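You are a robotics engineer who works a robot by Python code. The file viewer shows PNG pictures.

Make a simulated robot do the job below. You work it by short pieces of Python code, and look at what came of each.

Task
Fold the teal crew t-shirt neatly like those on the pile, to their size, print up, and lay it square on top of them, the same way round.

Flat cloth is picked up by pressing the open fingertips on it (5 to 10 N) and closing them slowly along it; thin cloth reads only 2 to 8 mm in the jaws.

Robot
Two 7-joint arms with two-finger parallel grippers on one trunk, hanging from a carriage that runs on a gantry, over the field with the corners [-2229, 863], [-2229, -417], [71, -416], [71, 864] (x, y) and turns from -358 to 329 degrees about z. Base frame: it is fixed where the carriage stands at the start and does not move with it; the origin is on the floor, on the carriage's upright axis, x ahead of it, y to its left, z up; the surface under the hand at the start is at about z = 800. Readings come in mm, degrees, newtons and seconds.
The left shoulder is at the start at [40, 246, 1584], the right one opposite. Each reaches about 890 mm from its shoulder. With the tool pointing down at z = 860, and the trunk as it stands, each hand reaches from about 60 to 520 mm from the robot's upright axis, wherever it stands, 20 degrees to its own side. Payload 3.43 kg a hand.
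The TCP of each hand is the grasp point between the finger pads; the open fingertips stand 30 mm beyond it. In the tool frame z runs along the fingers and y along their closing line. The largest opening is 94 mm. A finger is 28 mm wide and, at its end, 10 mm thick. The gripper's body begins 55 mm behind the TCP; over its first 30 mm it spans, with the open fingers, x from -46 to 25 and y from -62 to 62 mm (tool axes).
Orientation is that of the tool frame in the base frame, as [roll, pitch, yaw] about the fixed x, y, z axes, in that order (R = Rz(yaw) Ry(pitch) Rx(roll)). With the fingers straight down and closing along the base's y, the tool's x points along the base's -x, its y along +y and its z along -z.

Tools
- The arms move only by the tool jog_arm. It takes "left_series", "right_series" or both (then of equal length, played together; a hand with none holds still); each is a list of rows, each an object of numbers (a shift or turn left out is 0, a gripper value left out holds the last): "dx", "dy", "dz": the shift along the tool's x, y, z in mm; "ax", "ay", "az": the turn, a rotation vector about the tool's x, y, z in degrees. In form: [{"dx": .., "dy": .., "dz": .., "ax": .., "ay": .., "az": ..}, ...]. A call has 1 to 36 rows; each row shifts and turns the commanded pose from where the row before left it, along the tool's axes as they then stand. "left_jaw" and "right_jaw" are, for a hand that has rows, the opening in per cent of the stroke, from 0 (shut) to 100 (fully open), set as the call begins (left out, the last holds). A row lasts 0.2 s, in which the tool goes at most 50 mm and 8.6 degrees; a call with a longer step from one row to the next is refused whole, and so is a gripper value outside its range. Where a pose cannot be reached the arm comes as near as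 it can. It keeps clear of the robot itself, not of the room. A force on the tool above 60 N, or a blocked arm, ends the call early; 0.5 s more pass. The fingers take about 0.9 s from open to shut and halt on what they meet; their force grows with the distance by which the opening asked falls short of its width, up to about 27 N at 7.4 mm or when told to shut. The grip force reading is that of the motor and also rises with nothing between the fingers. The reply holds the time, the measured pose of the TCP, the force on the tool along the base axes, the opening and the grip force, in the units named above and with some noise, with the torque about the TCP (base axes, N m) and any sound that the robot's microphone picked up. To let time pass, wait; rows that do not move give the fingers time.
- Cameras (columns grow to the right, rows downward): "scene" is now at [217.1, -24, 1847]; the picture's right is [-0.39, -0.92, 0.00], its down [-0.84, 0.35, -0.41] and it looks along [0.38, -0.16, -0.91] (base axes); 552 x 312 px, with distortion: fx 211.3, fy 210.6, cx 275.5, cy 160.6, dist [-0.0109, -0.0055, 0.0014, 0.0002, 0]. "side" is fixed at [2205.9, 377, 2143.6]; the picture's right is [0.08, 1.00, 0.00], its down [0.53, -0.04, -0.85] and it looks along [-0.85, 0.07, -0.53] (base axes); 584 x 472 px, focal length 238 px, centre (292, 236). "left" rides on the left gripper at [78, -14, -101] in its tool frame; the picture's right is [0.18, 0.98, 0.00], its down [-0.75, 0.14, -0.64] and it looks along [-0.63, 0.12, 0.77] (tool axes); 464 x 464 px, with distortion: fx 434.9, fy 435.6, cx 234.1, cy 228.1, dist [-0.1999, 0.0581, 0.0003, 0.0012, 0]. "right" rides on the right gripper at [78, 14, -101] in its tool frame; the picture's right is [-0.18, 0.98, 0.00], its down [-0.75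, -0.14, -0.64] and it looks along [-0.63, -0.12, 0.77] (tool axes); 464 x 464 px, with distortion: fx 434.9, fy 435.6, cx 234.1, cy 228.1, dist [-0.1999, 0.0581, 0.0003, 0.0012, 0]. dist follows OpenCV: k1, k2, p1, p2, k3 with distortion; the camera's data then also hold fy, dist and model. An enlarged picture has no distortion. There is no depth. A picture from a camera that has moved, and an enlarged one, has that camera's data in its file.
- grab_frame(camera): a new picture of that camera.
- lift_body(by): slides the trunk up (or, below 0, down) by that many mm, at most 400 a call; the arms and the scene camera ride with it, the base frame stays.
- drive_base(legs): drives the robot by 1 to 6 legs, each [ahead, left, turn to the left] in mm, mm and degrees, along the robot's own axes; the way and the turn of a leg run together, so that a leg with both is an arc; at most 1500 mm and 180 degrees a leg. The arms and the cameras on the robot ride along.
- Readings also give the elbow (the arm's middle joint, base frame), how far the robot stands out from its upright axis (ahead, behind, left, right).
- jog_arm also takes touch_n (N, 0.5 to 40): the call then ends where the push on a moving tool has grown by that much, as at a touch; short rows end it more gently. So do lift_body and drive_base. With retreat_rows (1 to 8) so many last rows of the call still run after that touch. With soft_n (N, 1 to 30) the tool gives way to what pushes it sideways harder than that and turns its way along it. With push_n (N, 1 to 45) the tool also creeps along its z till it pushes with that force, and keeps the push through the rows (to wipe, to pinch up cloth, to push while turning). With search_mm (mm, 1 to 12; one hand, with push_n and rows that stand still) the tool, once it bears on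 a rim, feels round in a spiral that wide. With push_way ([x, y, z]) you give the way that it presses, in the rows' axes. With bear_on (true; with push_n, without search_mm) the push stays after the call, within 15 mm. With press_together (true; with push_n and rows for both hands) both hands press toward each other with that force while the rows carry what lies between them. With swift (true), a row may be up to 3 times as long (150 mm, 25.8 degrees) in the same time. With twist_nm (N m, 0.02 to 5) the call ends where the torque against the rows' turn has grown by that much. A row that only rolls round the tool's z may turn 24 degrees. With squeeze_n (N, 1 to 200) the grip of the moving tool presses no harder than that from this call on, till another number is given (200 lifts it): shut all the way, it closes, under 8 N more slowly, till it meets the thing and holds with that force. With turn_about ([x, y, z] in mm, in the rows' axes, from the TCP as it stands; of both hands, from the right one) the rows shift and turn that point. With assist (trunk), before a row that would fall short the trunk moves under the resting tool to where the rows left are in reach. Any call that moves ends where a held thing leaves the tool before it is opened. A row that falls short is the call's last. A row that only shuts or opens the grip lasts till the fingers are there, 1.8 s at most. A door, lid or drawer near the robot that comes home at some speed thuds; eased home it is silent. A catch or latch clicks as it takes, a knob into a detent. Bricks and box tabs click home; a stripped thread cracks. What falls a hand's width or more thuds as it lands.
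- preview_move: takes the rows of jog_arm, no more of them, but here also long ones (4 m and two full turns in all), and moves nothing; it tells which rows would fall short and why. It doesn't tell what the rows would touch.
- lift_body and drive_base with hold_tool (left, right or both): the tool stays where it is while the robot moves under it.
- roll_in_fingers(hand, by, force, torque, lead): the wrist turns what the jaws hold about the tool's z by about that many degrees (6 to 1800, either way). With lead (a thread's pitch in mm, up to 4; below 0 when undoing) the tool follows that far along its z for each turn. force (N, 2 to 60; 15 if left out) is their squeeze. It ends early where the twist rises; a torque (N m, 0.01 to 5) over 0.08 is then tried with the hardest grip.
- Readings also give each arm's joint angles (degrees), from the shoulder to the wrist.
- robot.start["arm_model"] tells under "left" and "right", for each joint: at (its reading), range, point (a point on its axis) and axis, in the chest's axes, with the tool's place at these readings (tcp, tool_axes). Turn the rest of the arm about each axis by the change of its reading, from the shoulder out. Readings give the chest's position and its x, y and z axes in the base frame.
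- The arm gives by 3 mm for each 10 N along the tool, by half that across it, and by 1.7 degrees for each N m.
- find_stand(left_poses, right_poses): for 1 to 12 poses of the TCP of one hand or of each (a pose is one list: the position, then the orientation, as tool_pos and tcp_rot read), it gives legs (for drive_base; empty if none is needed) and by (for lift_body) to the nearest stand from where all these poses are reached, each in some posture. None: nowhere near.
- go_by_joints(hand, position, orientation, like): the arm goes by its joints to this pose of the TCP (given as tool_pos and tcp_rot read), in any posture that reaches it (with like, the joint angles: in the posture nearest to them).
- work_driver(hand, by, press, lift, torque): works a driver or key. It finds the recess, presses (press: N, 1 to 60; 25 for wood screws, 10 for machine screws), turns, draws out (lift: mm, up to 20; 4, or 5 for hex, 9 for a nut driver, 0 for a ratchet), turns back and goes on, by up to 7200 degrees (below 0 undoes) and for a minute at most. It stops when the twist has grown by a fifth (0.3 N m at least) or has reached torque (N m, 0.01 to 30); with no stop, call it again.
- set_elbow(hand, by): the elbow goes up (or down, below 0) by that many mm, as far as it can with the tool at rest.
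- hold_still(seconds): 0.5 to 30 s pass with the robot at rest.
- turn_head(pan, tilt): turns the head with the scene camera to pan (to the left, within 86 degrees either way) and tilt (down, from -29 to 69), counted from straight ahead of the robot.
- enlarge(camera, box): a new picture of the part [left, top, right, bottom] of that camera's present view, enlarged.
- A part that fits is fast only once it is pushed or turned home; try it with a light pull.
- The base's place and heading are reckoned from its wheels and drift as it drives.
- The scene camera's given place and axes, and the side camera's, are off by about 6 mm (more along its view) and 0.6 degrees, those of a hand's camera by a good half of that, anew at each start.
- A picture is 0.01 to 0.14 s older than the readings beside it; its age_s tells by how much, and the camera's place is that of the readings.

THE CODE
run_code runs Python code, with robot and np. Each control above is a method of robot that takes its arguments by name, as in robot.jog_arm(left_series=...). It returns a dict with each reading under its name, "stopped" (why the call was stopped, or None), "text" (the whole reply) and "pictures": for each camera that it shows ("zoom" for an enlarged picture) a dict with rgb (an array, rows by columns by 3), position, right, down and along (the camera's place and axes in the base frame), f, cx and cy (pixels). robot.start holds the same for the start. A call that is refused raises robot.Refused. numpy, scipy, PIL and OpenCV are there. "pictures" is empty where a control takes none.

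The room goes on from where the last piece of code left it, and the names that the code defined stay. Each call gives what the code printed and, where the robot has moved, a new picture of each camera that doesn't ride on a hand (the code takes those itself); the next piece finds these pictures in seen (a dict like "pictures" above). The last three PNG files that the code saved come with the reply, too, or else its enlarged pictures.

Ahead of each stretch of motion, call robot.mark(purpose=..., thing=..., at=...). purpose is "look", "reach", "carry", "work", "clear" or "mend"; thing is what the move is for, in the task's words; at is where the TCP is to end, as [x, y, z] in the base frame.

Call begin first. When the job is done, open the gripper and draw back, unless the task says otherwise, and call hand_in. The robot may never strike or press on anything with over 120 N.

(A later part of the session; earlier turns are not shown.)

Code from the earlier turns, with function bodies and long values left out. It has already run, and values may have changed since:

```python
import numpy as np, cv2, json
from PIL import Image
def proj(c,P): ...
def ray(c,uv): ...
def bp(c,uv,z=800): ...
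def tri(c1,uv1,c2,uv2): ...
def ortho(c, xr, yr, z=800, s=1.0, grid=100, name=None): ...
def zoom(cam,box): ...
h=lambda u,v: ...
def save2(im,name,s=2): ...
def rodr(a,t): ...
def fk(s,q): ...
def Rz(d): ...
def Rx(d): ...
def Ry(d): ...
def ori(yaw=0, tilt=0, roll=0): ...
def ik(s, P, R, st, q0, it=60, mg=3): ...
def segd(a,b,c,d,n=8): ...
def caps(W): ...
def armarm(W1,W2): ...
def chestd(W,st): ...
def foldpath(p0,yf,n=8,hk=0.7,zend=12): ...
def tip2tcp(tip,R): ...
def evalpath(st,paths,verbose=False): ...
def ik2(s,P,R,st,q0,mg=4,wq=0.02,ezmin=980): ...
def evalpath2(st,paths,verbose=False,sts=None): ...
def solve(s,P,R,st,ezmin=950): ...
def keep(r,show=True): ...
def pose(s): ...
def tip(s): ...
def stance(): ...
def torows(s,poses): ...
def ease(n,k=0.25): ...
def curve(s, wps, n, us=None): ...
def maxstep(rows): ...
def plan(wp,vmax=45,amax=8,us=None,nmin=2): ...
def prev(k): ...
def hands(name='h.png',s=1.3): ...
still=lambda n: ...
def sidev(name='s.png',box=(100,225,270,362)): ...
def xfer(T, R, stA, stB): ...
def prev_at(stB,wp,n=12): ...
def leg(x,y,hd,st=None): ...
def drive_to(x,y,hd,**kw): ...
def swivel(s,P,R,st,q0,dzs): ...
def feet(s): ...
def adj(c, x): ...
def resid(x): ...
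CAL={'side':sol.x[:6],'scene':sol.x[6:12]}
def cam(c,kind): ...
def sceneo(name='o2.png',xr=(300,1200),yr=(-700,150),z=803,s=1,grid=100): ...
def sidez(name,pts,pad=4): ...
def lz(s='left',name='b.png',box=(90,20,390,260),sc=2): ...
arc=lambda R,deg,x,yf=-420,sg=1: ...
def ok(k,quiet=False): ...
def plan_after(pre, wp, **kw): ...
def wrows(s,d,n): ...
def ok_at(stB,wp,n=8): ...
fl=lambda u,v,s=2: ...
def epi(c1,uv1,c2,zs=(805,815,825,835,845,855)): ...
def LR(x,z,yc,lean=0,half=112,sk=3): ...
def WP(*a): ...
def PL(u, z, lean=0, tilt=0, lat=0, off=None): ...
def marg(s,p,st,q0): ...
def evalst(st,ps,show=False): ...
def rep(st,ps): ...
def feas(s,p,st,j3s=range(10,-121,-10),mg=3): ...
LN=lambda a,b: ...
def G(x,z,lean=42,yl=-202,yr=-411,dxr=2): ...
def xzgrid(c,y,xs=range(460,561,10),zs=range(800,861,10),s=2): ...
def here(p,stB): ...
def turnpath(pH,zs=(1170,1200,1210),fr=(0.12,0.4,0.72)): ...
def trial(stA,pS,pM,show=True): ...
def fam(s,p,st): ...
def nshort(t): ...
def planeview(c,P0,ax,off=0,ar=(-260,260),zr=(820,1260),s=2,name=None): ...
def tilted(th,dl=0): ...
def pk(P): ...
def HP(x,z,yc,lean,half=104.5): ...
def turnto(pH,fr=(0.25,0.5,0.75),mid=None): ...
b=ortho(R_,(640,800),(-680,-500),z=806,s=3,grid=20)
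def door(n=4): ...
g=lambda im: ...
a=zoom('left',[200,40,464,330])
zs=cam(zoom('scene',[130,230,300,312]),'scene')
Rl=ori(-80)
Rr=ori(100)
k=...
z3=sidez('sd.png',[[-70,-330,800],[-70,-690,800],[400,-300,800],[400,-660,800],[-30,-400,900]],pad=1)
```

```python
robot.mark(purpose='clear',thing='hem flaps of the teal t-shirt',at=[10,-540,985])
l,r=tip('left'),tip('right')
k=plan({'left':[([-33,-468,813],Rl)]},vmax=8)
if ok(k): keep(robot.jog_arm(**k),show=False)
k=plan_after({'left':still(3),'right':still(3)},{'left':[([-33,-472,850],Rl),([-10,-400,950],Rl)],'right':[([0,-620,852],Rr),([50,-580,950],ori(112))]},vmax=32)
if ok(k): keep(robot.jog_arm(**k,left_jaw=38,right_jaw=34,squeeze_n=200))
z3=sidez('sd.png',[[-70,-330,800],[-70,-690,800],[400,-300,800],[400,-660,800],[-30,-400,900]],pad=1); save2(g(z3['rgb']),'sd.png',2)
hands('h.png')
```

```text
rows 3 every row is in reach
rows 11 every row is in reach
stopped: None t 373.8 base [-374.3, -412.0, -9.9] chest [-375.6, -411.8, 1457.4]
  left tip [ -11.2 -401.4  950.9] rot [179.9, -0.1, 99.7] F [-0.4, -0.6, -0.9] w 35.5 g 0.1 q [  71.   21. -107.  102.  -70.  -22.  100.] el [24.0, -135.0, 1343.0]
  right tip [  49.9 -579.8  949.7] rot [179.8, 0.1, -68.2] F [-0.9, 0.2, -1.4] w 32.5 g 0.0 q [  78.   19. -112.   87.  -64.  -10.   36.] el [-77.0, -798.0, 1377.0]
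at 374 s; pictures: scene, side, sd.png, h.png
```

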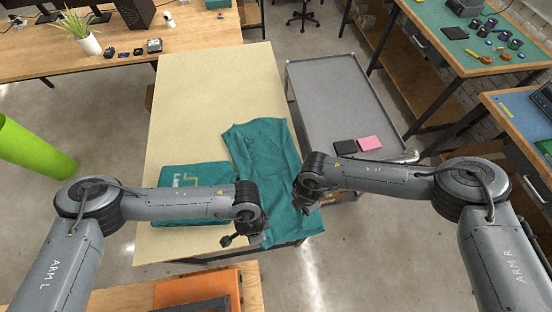

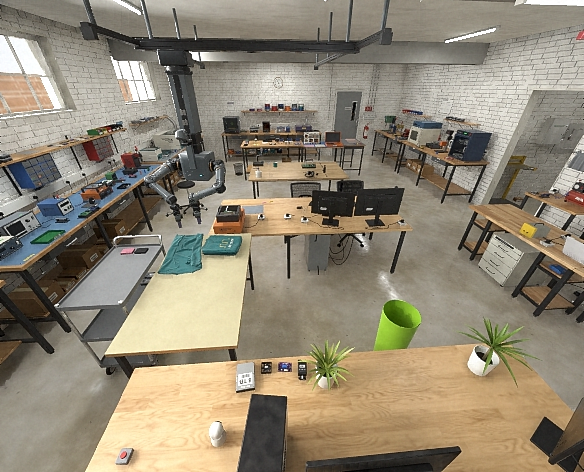

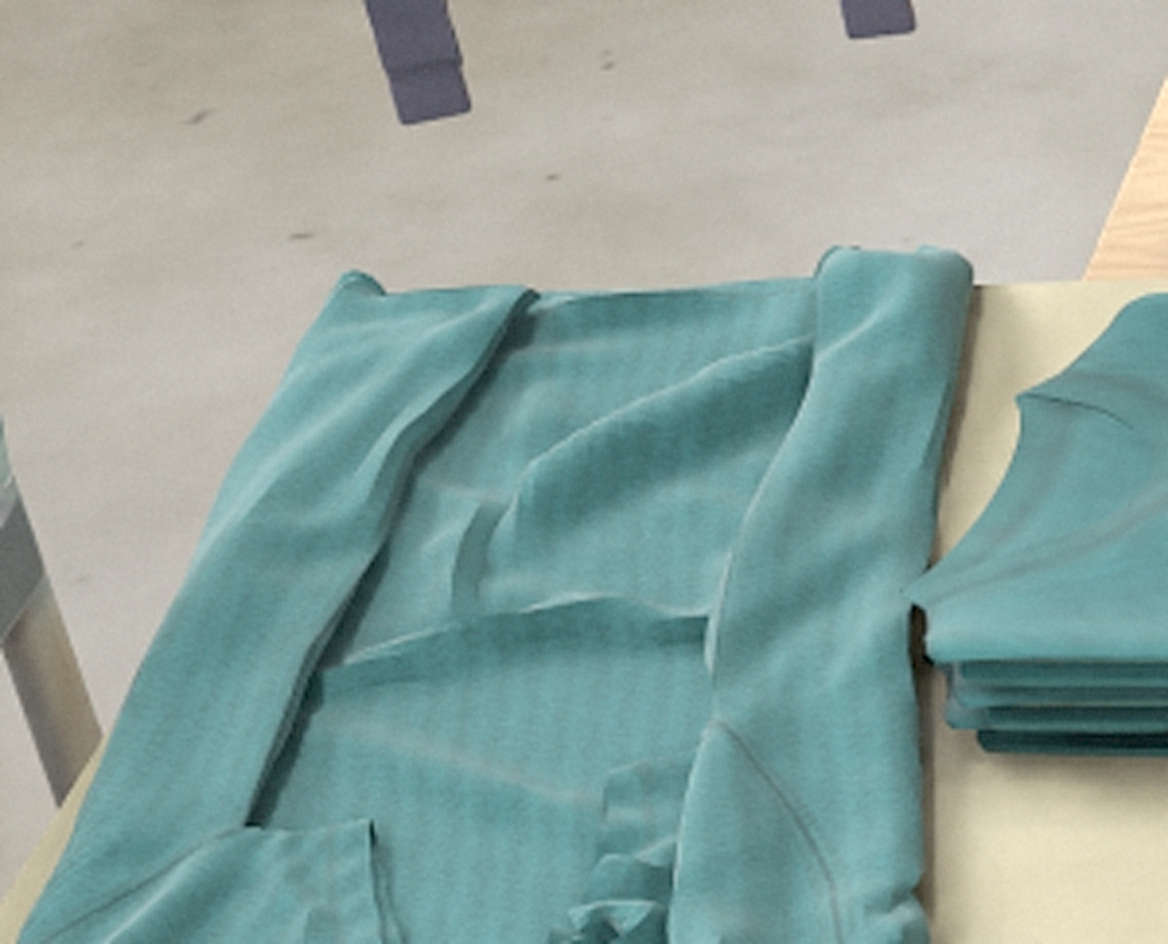

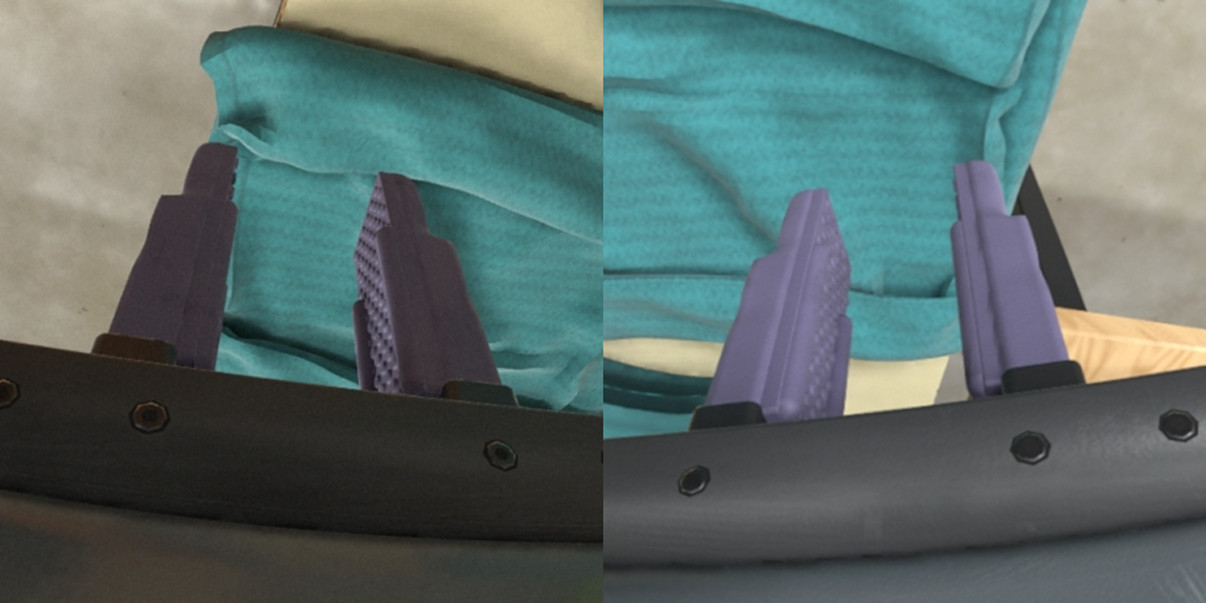

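```python
import inspect
print(stance(), tip('left'), tip('right'))
```

```text
(-375.6, -411.8, 1457.4, np.float64(-9.904093622945666)) [ -11.15721078 -401.43956671  950.90009139] [  49.88332474 -579.79027439  949.70022846]
at 374 s; pictures: none, as the robot has not moved
```

```python
c=robot.grab_frame(camera='scene')['pictures']['scene']
save2(c['rgb'],'a.png',2)
zz=sceneo('o2.png',xr=(-80,700),yr=(-720,60),z=803,s=1.3,grid=100)
sz=sidez('s.png',[[-60,-720,800],[700,-720,800],[700,80,800],[-60,80,900]])
```

```text
at 374 s; pictures: a.png, o2.png, s.png
```

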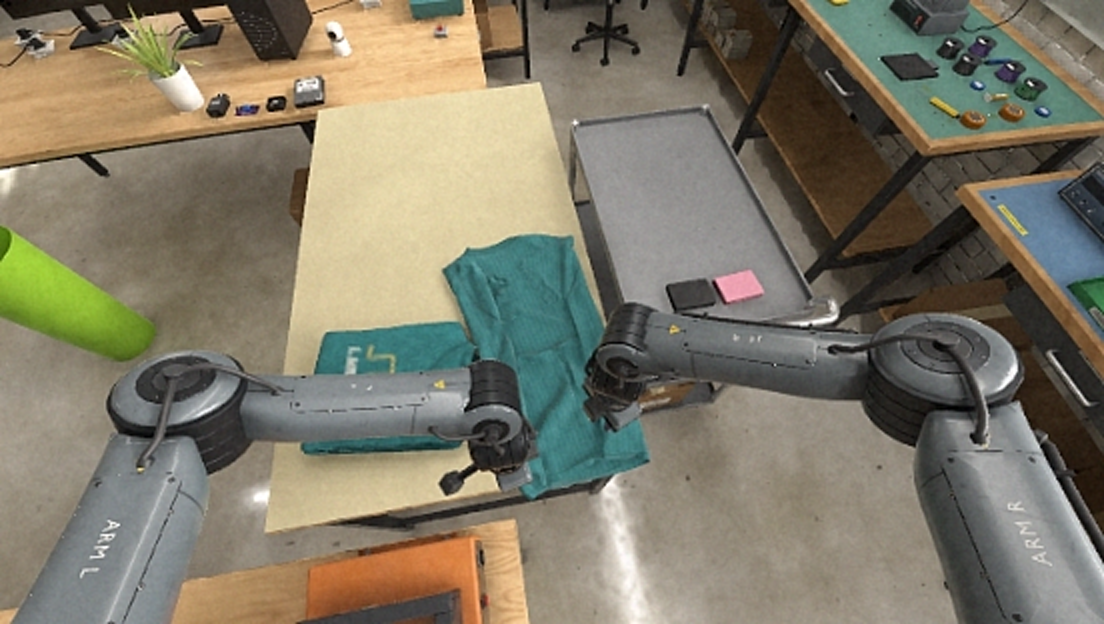

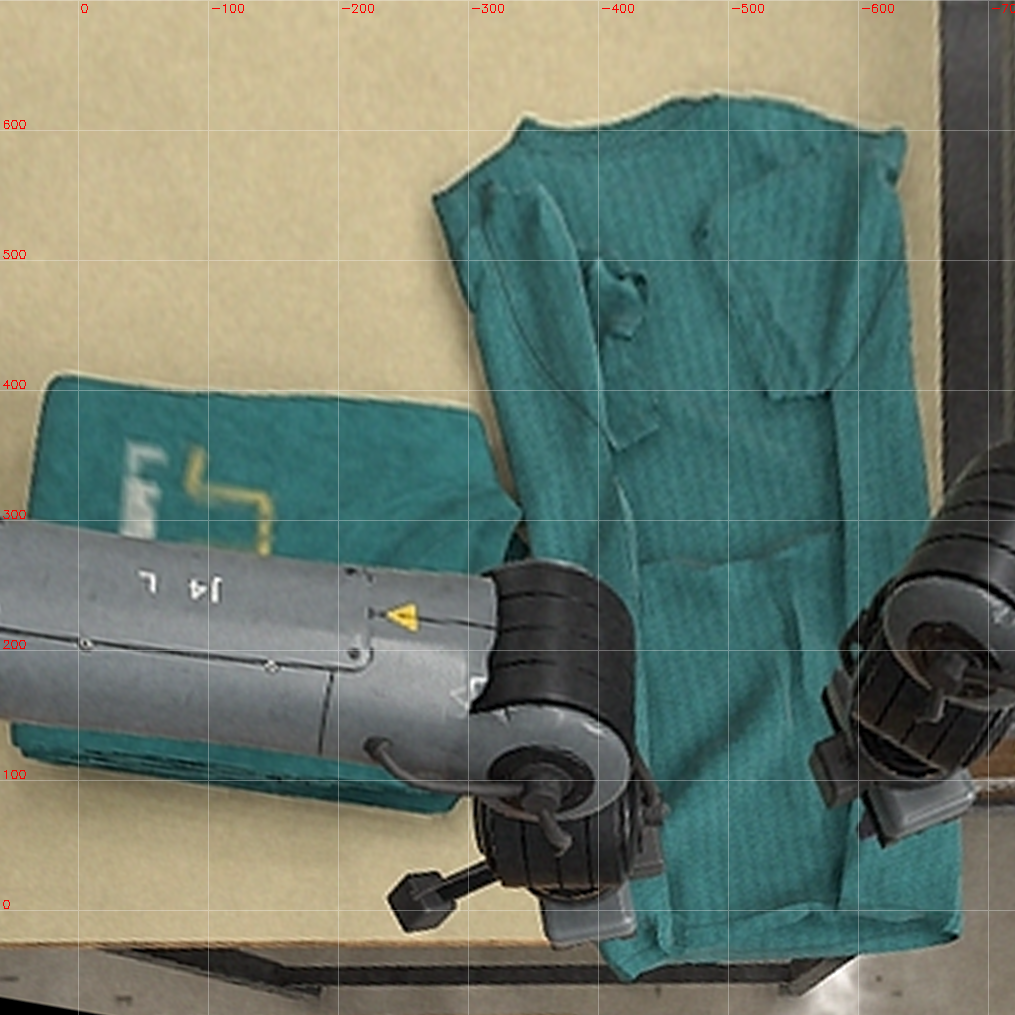

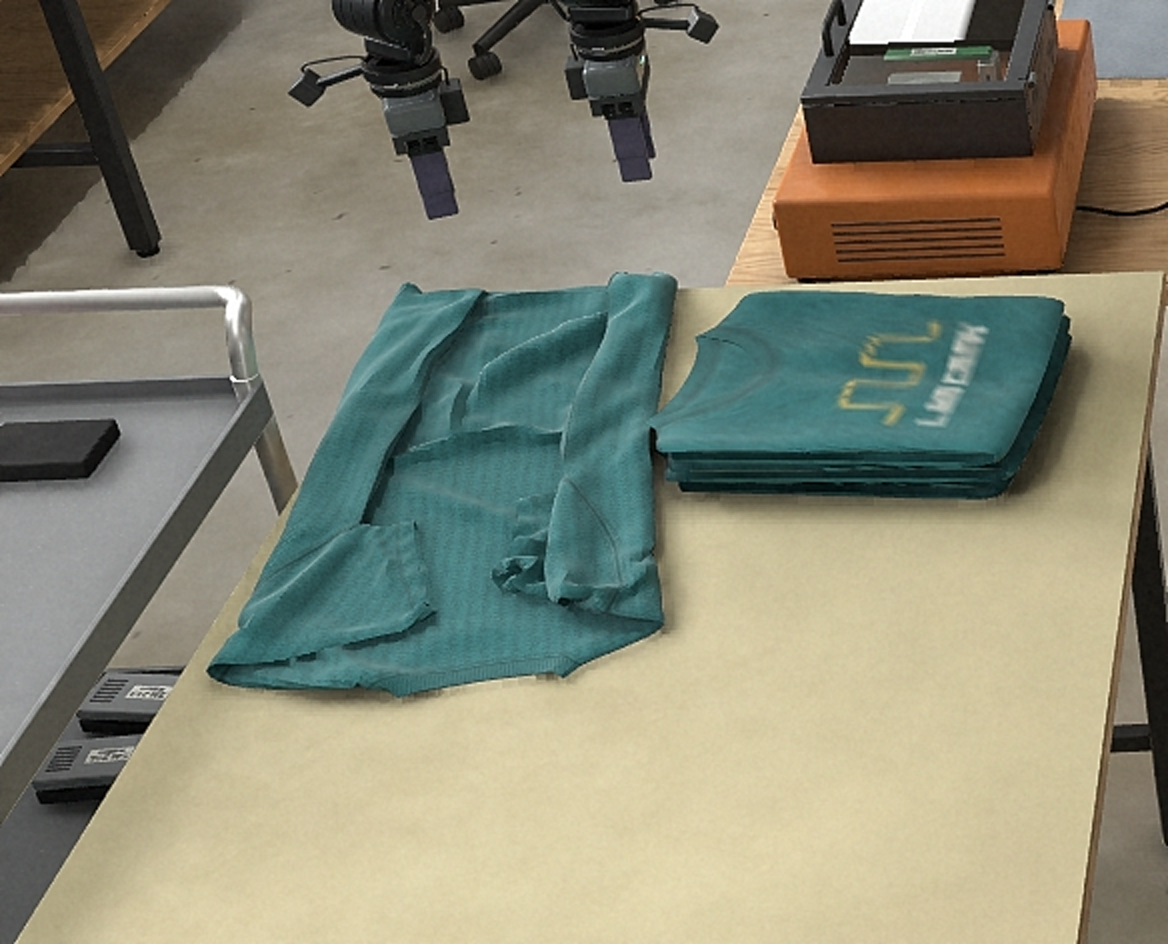

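```python
for stB in [(40,-412,1400,-10),(0,-412,1400,-10),(40,-412,1400,0),(-20,-412,1380,0)]:
    print(stB)
    ok_at(stB,{'right':[([505,-520,900],ori(112)),([510,-497,808],ori(112)),([540,-620,930],ori(115)),([500,-500,900],ori(125)),([440,-395,820],ori(132))]},n=20)
    ok_at(stB,{'left':[([450,-380,900],ori(-80)),([475,-420,810],ori(-80)),([483,-530,830],ori(-90)),([400,-330,950],ori(-80))]},n=20)
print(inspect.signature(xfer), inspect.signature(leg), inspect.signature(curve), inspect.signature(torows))
```

```text
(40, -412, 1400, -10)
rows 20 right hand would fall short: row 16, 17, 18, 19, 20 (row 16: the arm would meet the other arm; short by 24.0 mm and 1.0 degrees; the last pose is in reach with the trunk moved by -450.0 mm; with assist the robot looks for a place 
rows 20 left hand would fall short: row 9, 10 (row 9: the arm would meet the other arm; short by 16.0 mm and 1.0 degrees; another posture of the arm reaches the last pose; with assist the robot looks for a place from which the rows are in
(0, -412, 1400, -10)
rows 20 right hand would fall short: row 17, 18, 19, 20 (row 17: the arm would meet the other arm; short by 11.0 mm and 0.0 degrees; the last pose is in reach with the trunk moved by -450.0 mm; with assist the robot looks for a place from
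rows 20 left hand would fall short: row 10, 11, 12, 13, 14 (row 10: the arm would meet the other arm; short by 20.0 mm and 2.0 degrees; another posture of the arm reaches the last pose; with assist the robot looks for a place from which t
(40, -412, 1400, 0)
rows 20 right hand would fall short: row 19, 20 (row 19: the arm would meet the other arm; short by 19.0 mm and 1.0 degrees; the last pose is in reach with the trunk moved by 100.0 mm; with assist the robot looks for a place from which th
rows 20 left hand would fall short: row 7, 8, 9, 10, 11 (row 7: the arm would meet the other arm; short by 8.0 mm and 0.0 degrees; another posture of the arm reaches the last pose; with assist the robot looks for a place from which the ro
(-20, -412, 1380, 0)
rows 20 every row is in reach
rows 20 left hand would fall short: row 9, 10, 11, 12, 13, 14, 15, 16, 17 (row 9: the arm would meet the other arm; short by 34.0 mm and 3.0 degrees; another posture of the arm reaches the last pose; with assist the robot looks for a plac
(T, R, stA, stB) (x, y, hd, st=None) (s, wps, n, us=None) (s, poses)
at 374 s; pictures: scene, side
```

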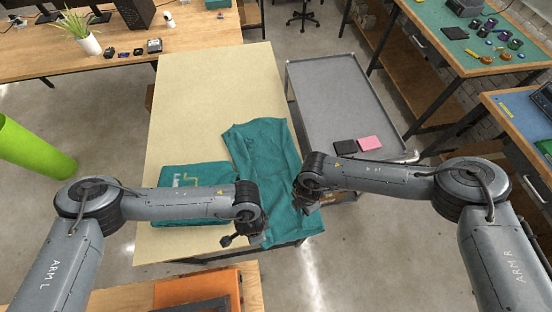

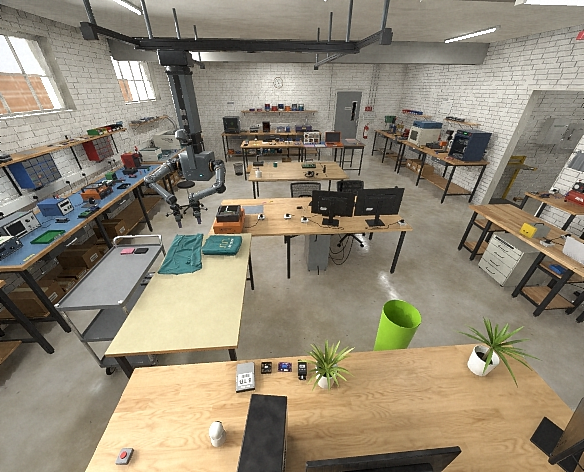

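```python
for stB in [(40,-412,1400,-10),(0,-412,1400,-10),(-30,-412,1400,-10),(-30,-412,1420,-10),(0,-412,1457,-10),(40,-412,1457,-10)]:
    print(stB)
    ok_at(stB,{'right':[([505,-520,900],ori(112)),([510,-497,808],ori(112)),([540,-620,930],ori(115)),([540,-640,930],ori(115)),([540,-640,930],ori(115)),([500,-500,900],ori(125)),([440,-395,820],ori(132))],
               'left':[([430,-340,920],ori(-80)),([440,-330,900],ori(-80)),([470,-400,880],ori(-80)),([475,-420,810],ori(-80)),([483,-500,830],ori(-90)),([420,-300,950],ori(-80)),([380,-200,950],ori(-80))]},n=36)
```

```text
(40, -412, 1400, -10)
rows 36 every row is in reach
(0, -412, 1400, -10)
rows 36 every row is in reach
(-30, -412, 1400, -10)
rows 36 left hand would fall short: row 11, 12 (row 11: the arm would meet the other arm; short by 7.0 mm and 0.0 degrees; another posture of the arm reaches the last pose; with assist the robot looks for a place from which the rows are i
(-30, -412, 1420, -10)
rows 36 left hand would fall short: row 11, 12 (row 11: the arm would meet the other arm; short by 13.0 mm and 0.0 degrees; another posture of the arm reaches the last pose; with assist the robot looks for a place from which the rows are 
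(0, -412, 1457, -10)
rows 36 left hand would fall short: row 11, 12 (row 11: the arm would meet the other arm; short by 20.0 mm and 0.0 degrees; another posture of the arm reaches the last pose; with assist the robot looks for a place from which the rows are 
(40, -412, 1457, -10)
rows 36 every row is in reach
at 374 s; pictures: scene, side
```

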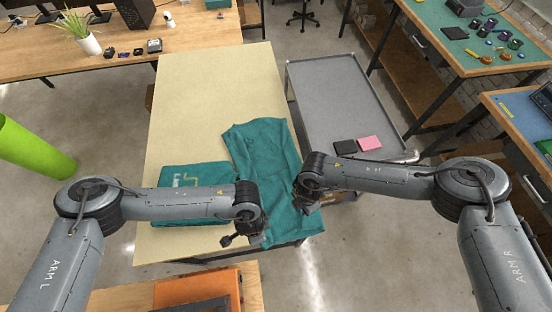

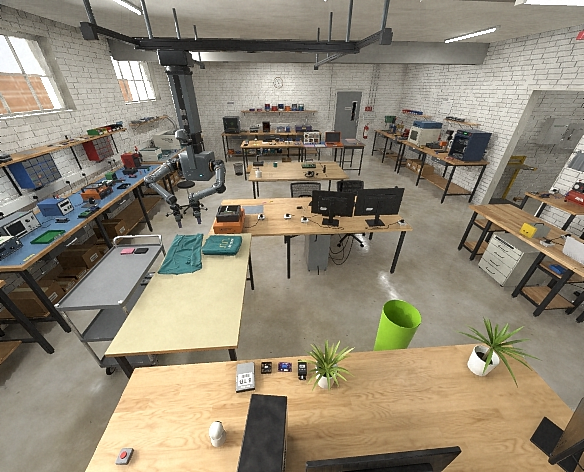

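```python
robot.mark(purpose='mend',thing='teal crew t-shirt (sleeves)',at=[465,-580,980])
keep(drive_to(40,-412,-10))
L,R=hands('h.png',1.3)
zz=sceneo('o2.png',xr=(250,700),yr=(-720,-200),z=803,s=2,grid=50)
```

```text
stopped: None t 376.6 base [41.2, -412.1, -10.0] chest [42.4, -412.1, 1457.5]
  left tip [ 407.2 -401.8  950.8] rot [179.9, -0.1, 99.7] F [-0.2, 1.3, 0.1] w 35.5 g 0.1 q [  71.   21. -107.  102.  -70.  -22.  100.] el [442.0, -136.0, 1343.0]
  right tip [ 467.6 -580.7  949.4] rot [179.8, 0.1, -68.3] F [-0.7, 0.1, 0.9] w 32.5 g 0.1 q [  78.   19. -112.   87.  -63.  -10.   36.] el [340.0, -799.0, 1377.0]
at 377 s; pictures: scene, side, h.png, o2.png
```

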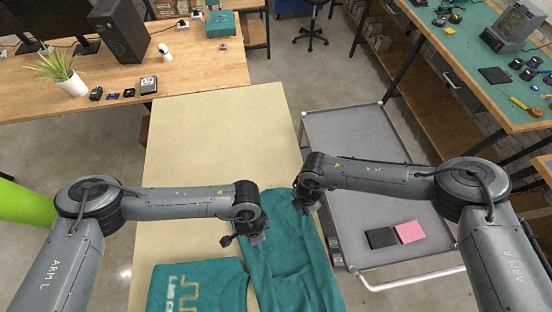

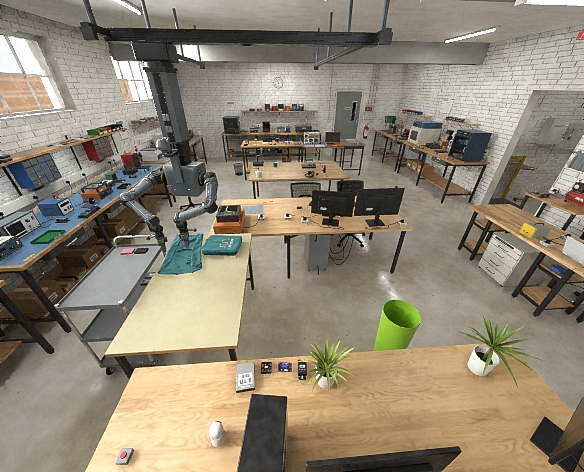

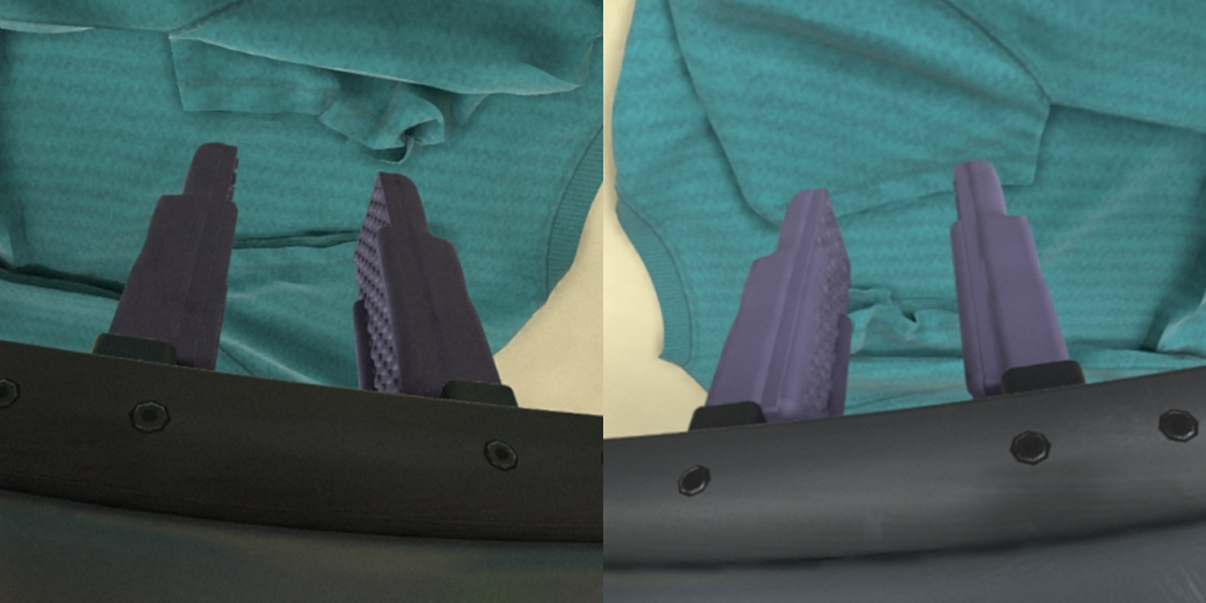

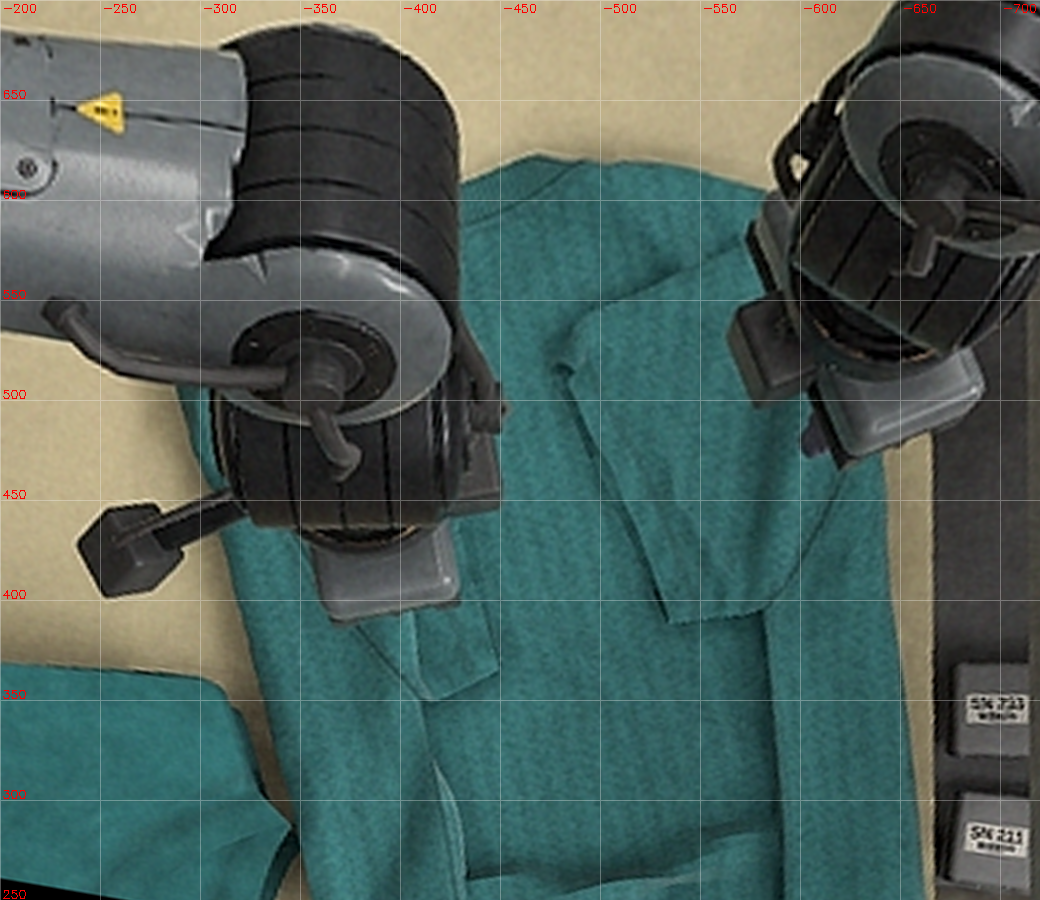

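```python
print(CAL.keys())
Lc=cam(L,'left'); Rc=cam(R,'right')
a=ortho(Lc,(330,640),(-600,-260),z=806,s=2,grid=50); b=ortho(Rc,(330,640),(-680,-340),z=806,s=2,grid=50)
Image.fromarray(g(np.hstack([a,b]))).save('a.png')
zl=zoom('left',[110,0,460,180]); save2(g(zl['rgb']),'b.png',2)
```

```text
dict_keys(['side', 'scene'])
Traceback (most recent call last):
  File "code142", line 3, in <module>
    Lc=cam(L,'left'); Rc=cam(R,'right')
  File "code40", line 2, in cam
    def cam(c,kind): return adj(c,CAL[kind])
                                  ~~~^^^^^^
KeyError: 'left'
at 377 s; pictures: none, as the robot has not moved
```

```python
print(L.keys())
a=ortho(L,(330,640),(-600,-260),z=806,s=2,grid=50); b=ortho(R,(330,640),(-680,-340),z=806,s=2,grid=50)
Image.fromarray(g(np.hstack([a,b]))).save('a.png')
zl=zoom('left',[110,0,460,180]); save2(g(zl['rgb']),'b.png',2)
```

```text
dict_keys(['position', 'right', 'down', 'along', 'f', 'cx', 'cy', 'fy', 'dist', 'model', 'age_s', 'rgb'])
at 377 s; pictures: a.png, b.png
```

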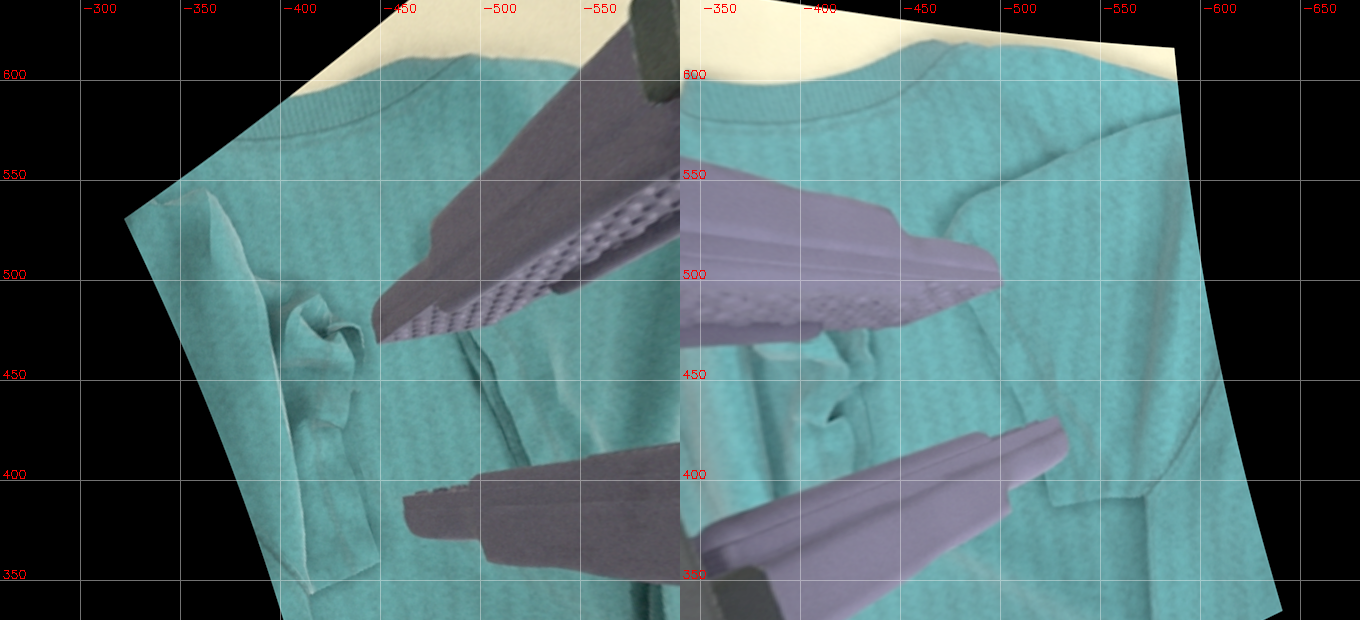

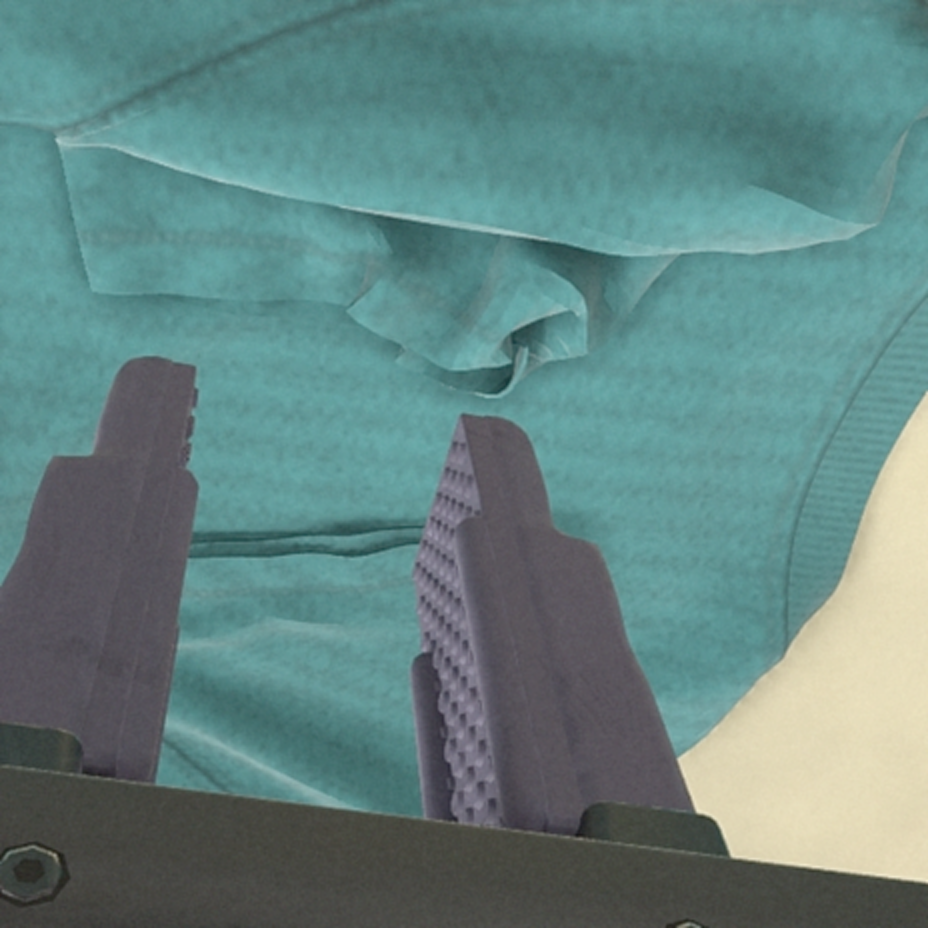

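```python
robot.mark(purpose='mend',thing='teal crew t-shirt (right sleeve)',at=[511,-501,838])
k=plan({'right':[([503,-520,872],ori(112)),([511,-501,812],ori(112))],
        'left':[([428,-350,935],ori(-80)),([440,-325,915],ori(-80))]},vmax=28)
if ok(k):
    keep(robot.jog_arm(**k,right_jaw=36,left_jaw=60,squeeze_n=200))
    L,R=hands('h.png',1.3)
```

```text
rows 8 every row is in reach
stopped: None t 378.7 base [41.7, -412.1, -10.0] chest [42.8, -412.1, 1457.5]
  left tip [ 440.2 -324.2  915.3] rot [179.9, -0.1, 99.7] F [-0.2, -0.7, 0.2] w 56.6 g 0.1 q [  69.   33. -109.  100.  -63.  -23.   85.] el [425.0, -69.0, 1340.0]
  right tip [ 511.1 -501.   811.5] rot [-180.0, -0.1, -67.7] F [0.6, 0.7, 0.3] w 32.5 g 0.0 q [  61.   -8. -119.   38.  -53.   -1.   21.] el [330.0, -638.0, 1281.0]
at 379 s; pictures: scene, side, h.png
```

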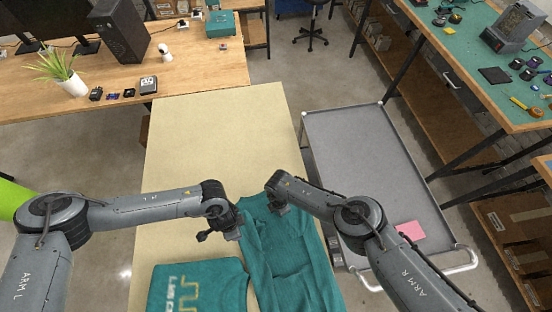

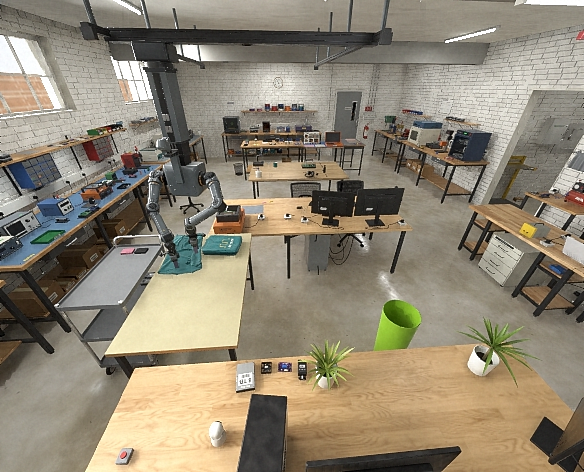

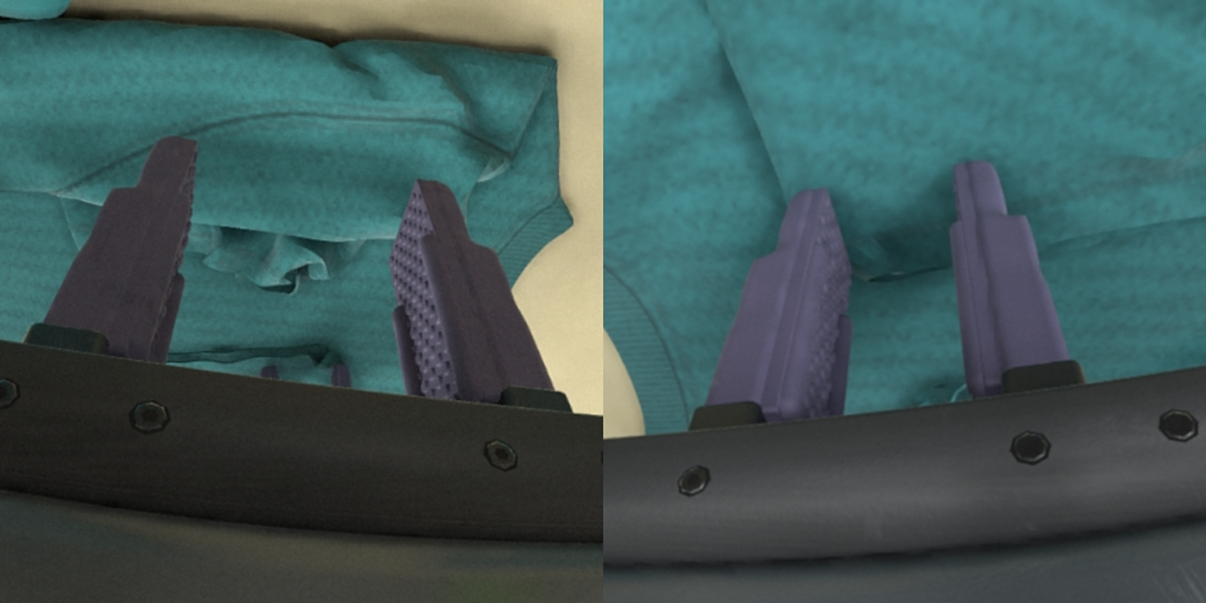

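```python
keep(robot.jog_arm(right_series=still(6),push_n=6))
keep(robot.jog_arm(right_series=still(10),right_jaw=0,squeeze_n=7,push_n=6))
L,R=hands('h.png',1.3)
```

```text
stopped: None t 380.0 base [41.7, -412.1, -10.0] chest [42.8, -412.2, 1457.5]
  left tip [ 440.2 -324.6  915.4] rot [179.9, -0.1, 99.7] F [-0.3, -0.8, 0.1] w 56.6 g 0.0 q [  69.   33. -109.  100.  -63.  -23.   85.] el [425.0, -69.0, 1340.0]
  right tip [ 511.5 -501.4  804.7] rot [-180.0, -0.1, -67.8] F [0.5, 1.8, 5.0] w 32.5 g 0.5 q [  59.   -9. -119.   35.  -52.   -0.   20.] el [326.0, -630.0, 1276.0]
stopped: None t 384.4 base [41.7, -412.1, -10.0] chest [43.0, -412.3, 1457.5]
  left tip [ 440.4 -324.7  915.6] rot [179.9, -0.1, 99.7] F [-0.6, -0.8, -0.3] w 56.6 g 0.0 q [  69.   33. -109.  100.  -63.  -23.   85.] el [425.0, -69.0, 1340.0]
  right tip [ 511.8 -501.2  804.5] rot [180.0, -0.3, -67.9] F [1.2, 0.6, 5.9] w 4.6 g 8.1 q [  59.   -9. -119.   35.  -52.   -0.   20.] el [326.0, -629.0, 1276.0]
at 384 s; pictures: scene, side, h.png
```

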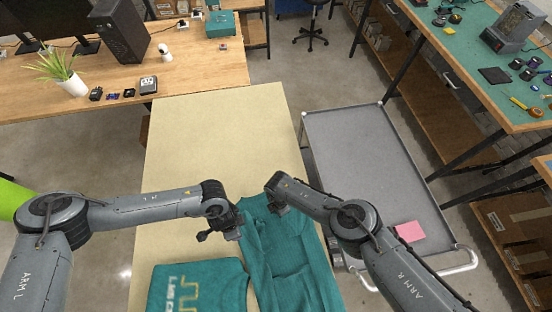

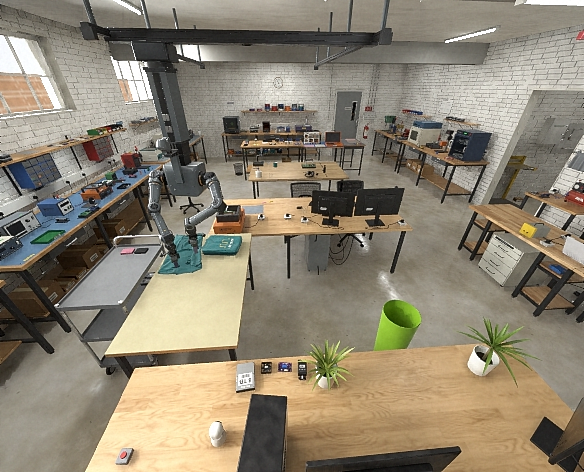

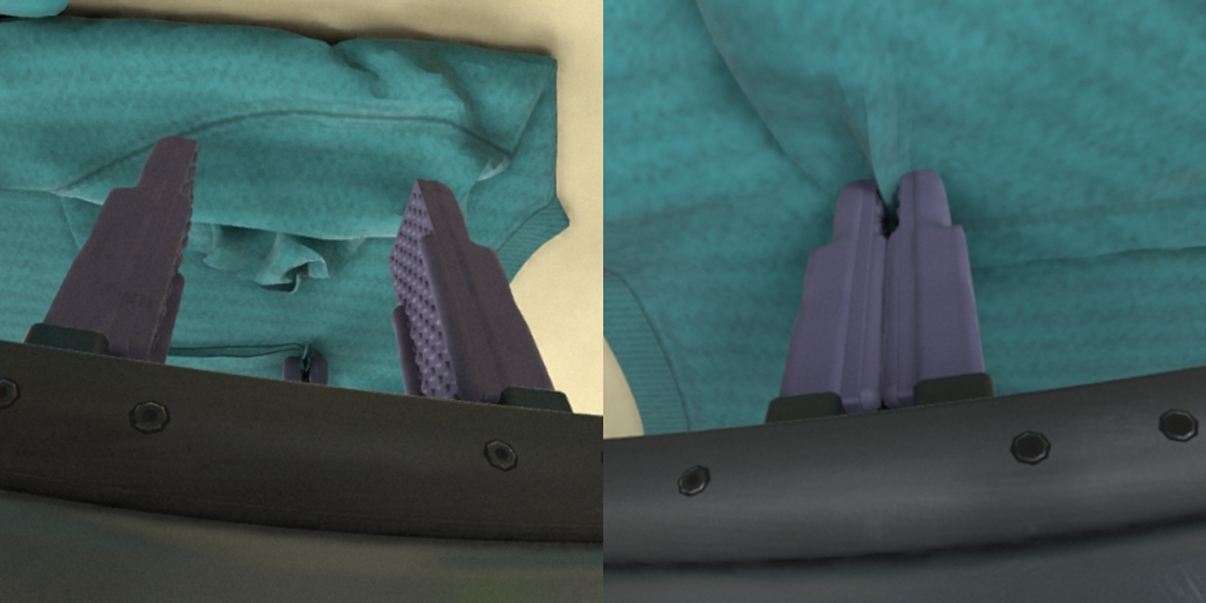

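```python
robot.mark(purpose='mend',thing='teal crew t-shirt (sleeves)',at=[525,-622,950])
k=plan({'right':[([513,-520,850],ori(112)),([520,-575,900],ori(112)),([525,-622,920],ori(112))],
        'left':[([444,-335,910],ori(-80)),([455,-380,895],ori(-80)),([464,-412,870],ori(-80))]},vmax=18)
if ok(k):
    keep(robot.jog_arm(**k,squeeze_n=25))
    L,R=hands('h.png',1.3)
    sz=sidez('s.png',[[300,-720,800],[700,-720,800],[700,-200,800],[300,-200,950]])
```

```text
rows 13 every row is in reach
stopped: None t 387.5 base [41.7, -412.1, -10.0] chest [42.8, -412.1, 1457.3]
  left tip [ 463.9 -411.7  869.6] rot [179.9, -0.1, 100.2] F [-0.3, -0.3, -0.3] w 56.6 g 0.1 q [  65.   16. -109.   79.  -60.  -19.   83.] el [429.0, -166.0, 1306.0]
  right tip [ 524.7 -622.7  917.6] rot [179.9, 0.4, -67.9] F [-0.7, 0.8, -0.7] w 3.7 g 27.9 q [  75.   17. -113.   70.  -60.   -4.   23.] el [342.0, -785.0, 1361.0]
at 388 s; pictures: scene, side, h.png, s.png
```

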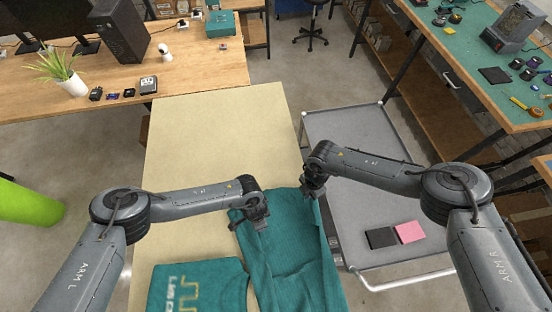

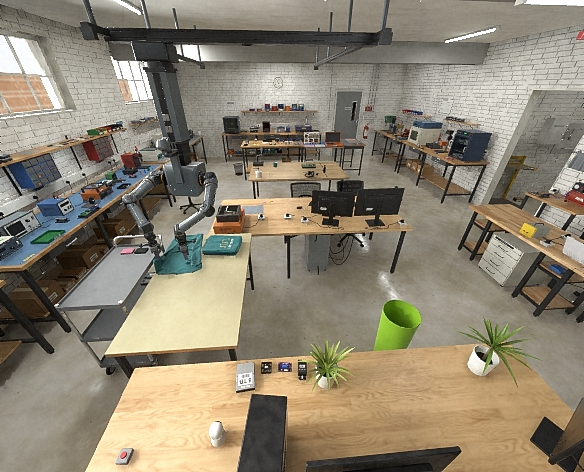

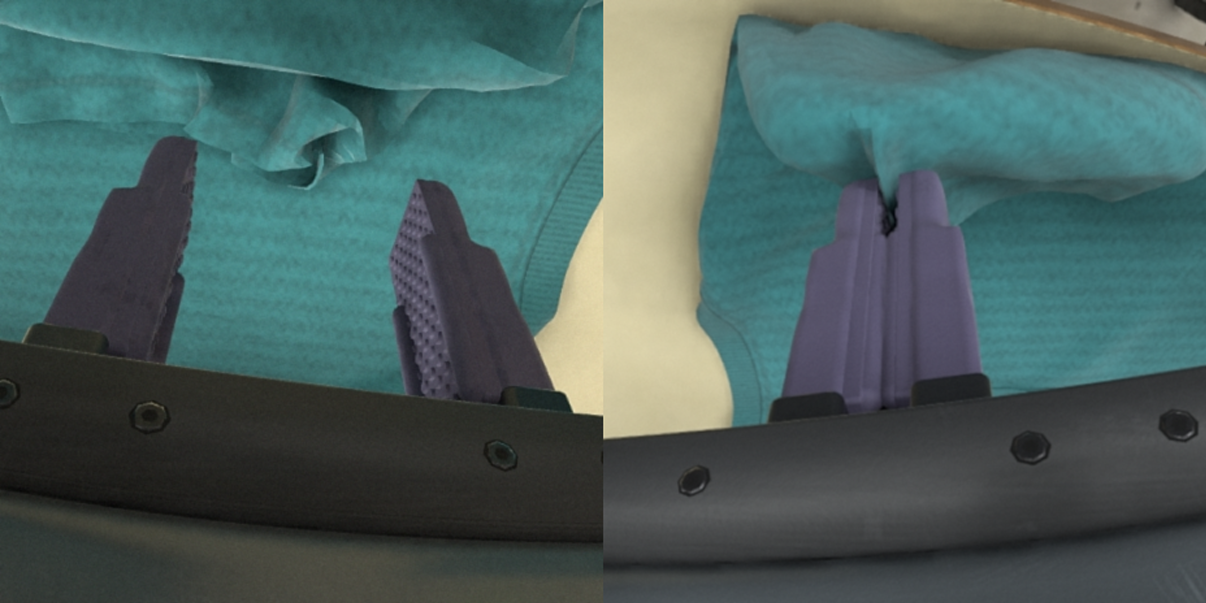

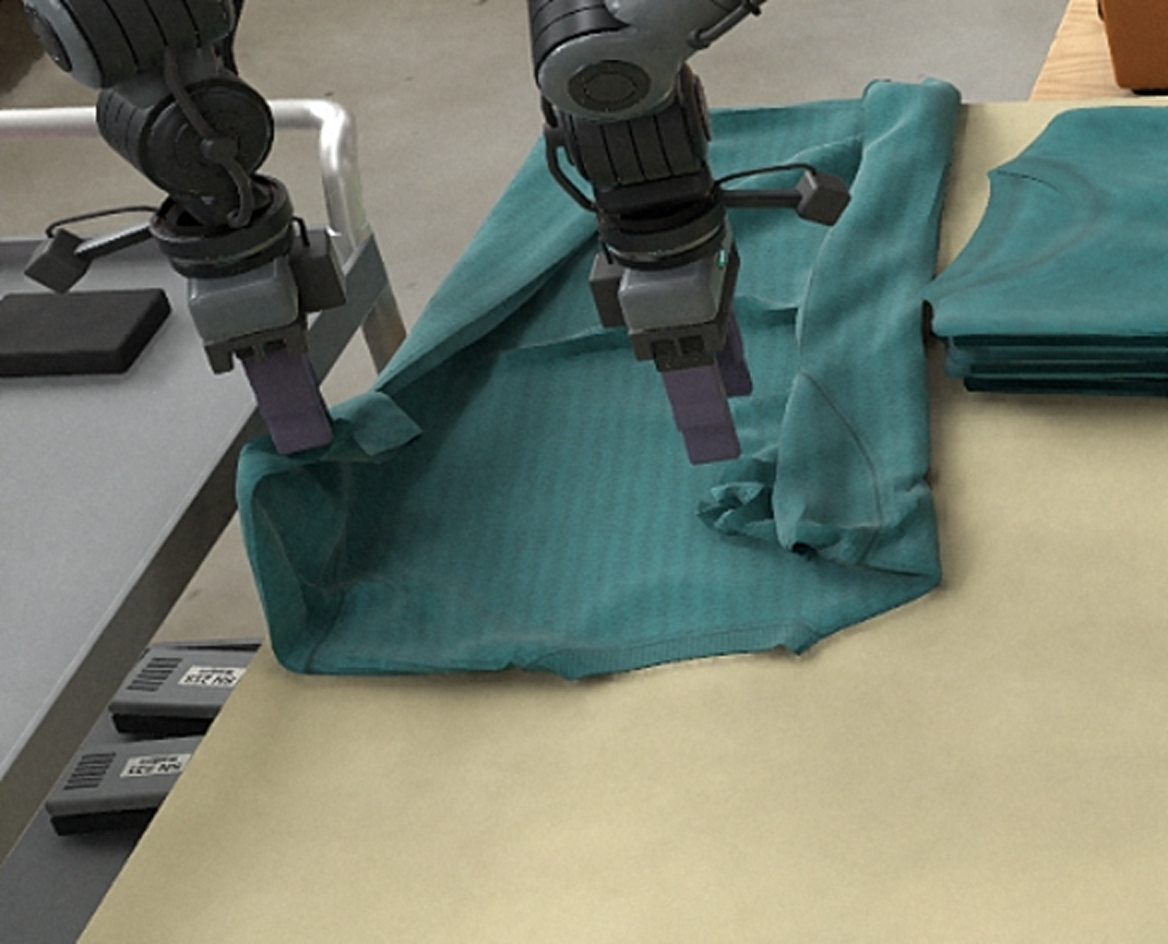

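```python
for uv in [(312,187),(365,160),(360,122),(185,132),(232,153),(320,140)]:
    p=(uv[0]/1.3,uv[1]/1.3)
    print(uv,[bp(L,[p],z)[0].round(0) for z in (805,815,825)])
a=ortho(L,(400,540),(-480,-340),z=812,s=4,grid=20); b=ortho(sz,(400,540),(-480,-340),z=812,s=4,grid=20)
Image.fromarray(g(np.hstack([a,b]))).save('a.png')
```

```text
(312, 187) [array([ 478., -439.,  805.]), array([ 476., -434.,  815.]), array([ 474., -429.,  825.])]
(365, 160) [array([ 493., -421.,  805.]), array([ 490., -417.,  815.]), array([ 487., -413.,  825.])]
(360, 122) [array([ 485., -408.,  805.]), array([ 482., -404.,  815.]), array([ 480., -401.,  825.])]
(185, 132) [array([ 425., -434.,  805.]), array([ 426., -429.,  815.]), array([ 426., -424.,  825.])]
(232, 153) [array([ 444., -436.,  805.]), array([ 444., -431.,  815.]), array([ 444., -427.,  825.])]
(320, 140) [array([ 474., -420.,  805.]), array([ 472., -416.,  815.]), array([ 470., -412.,  825.])]
at 388 s; pictures: a.png
```

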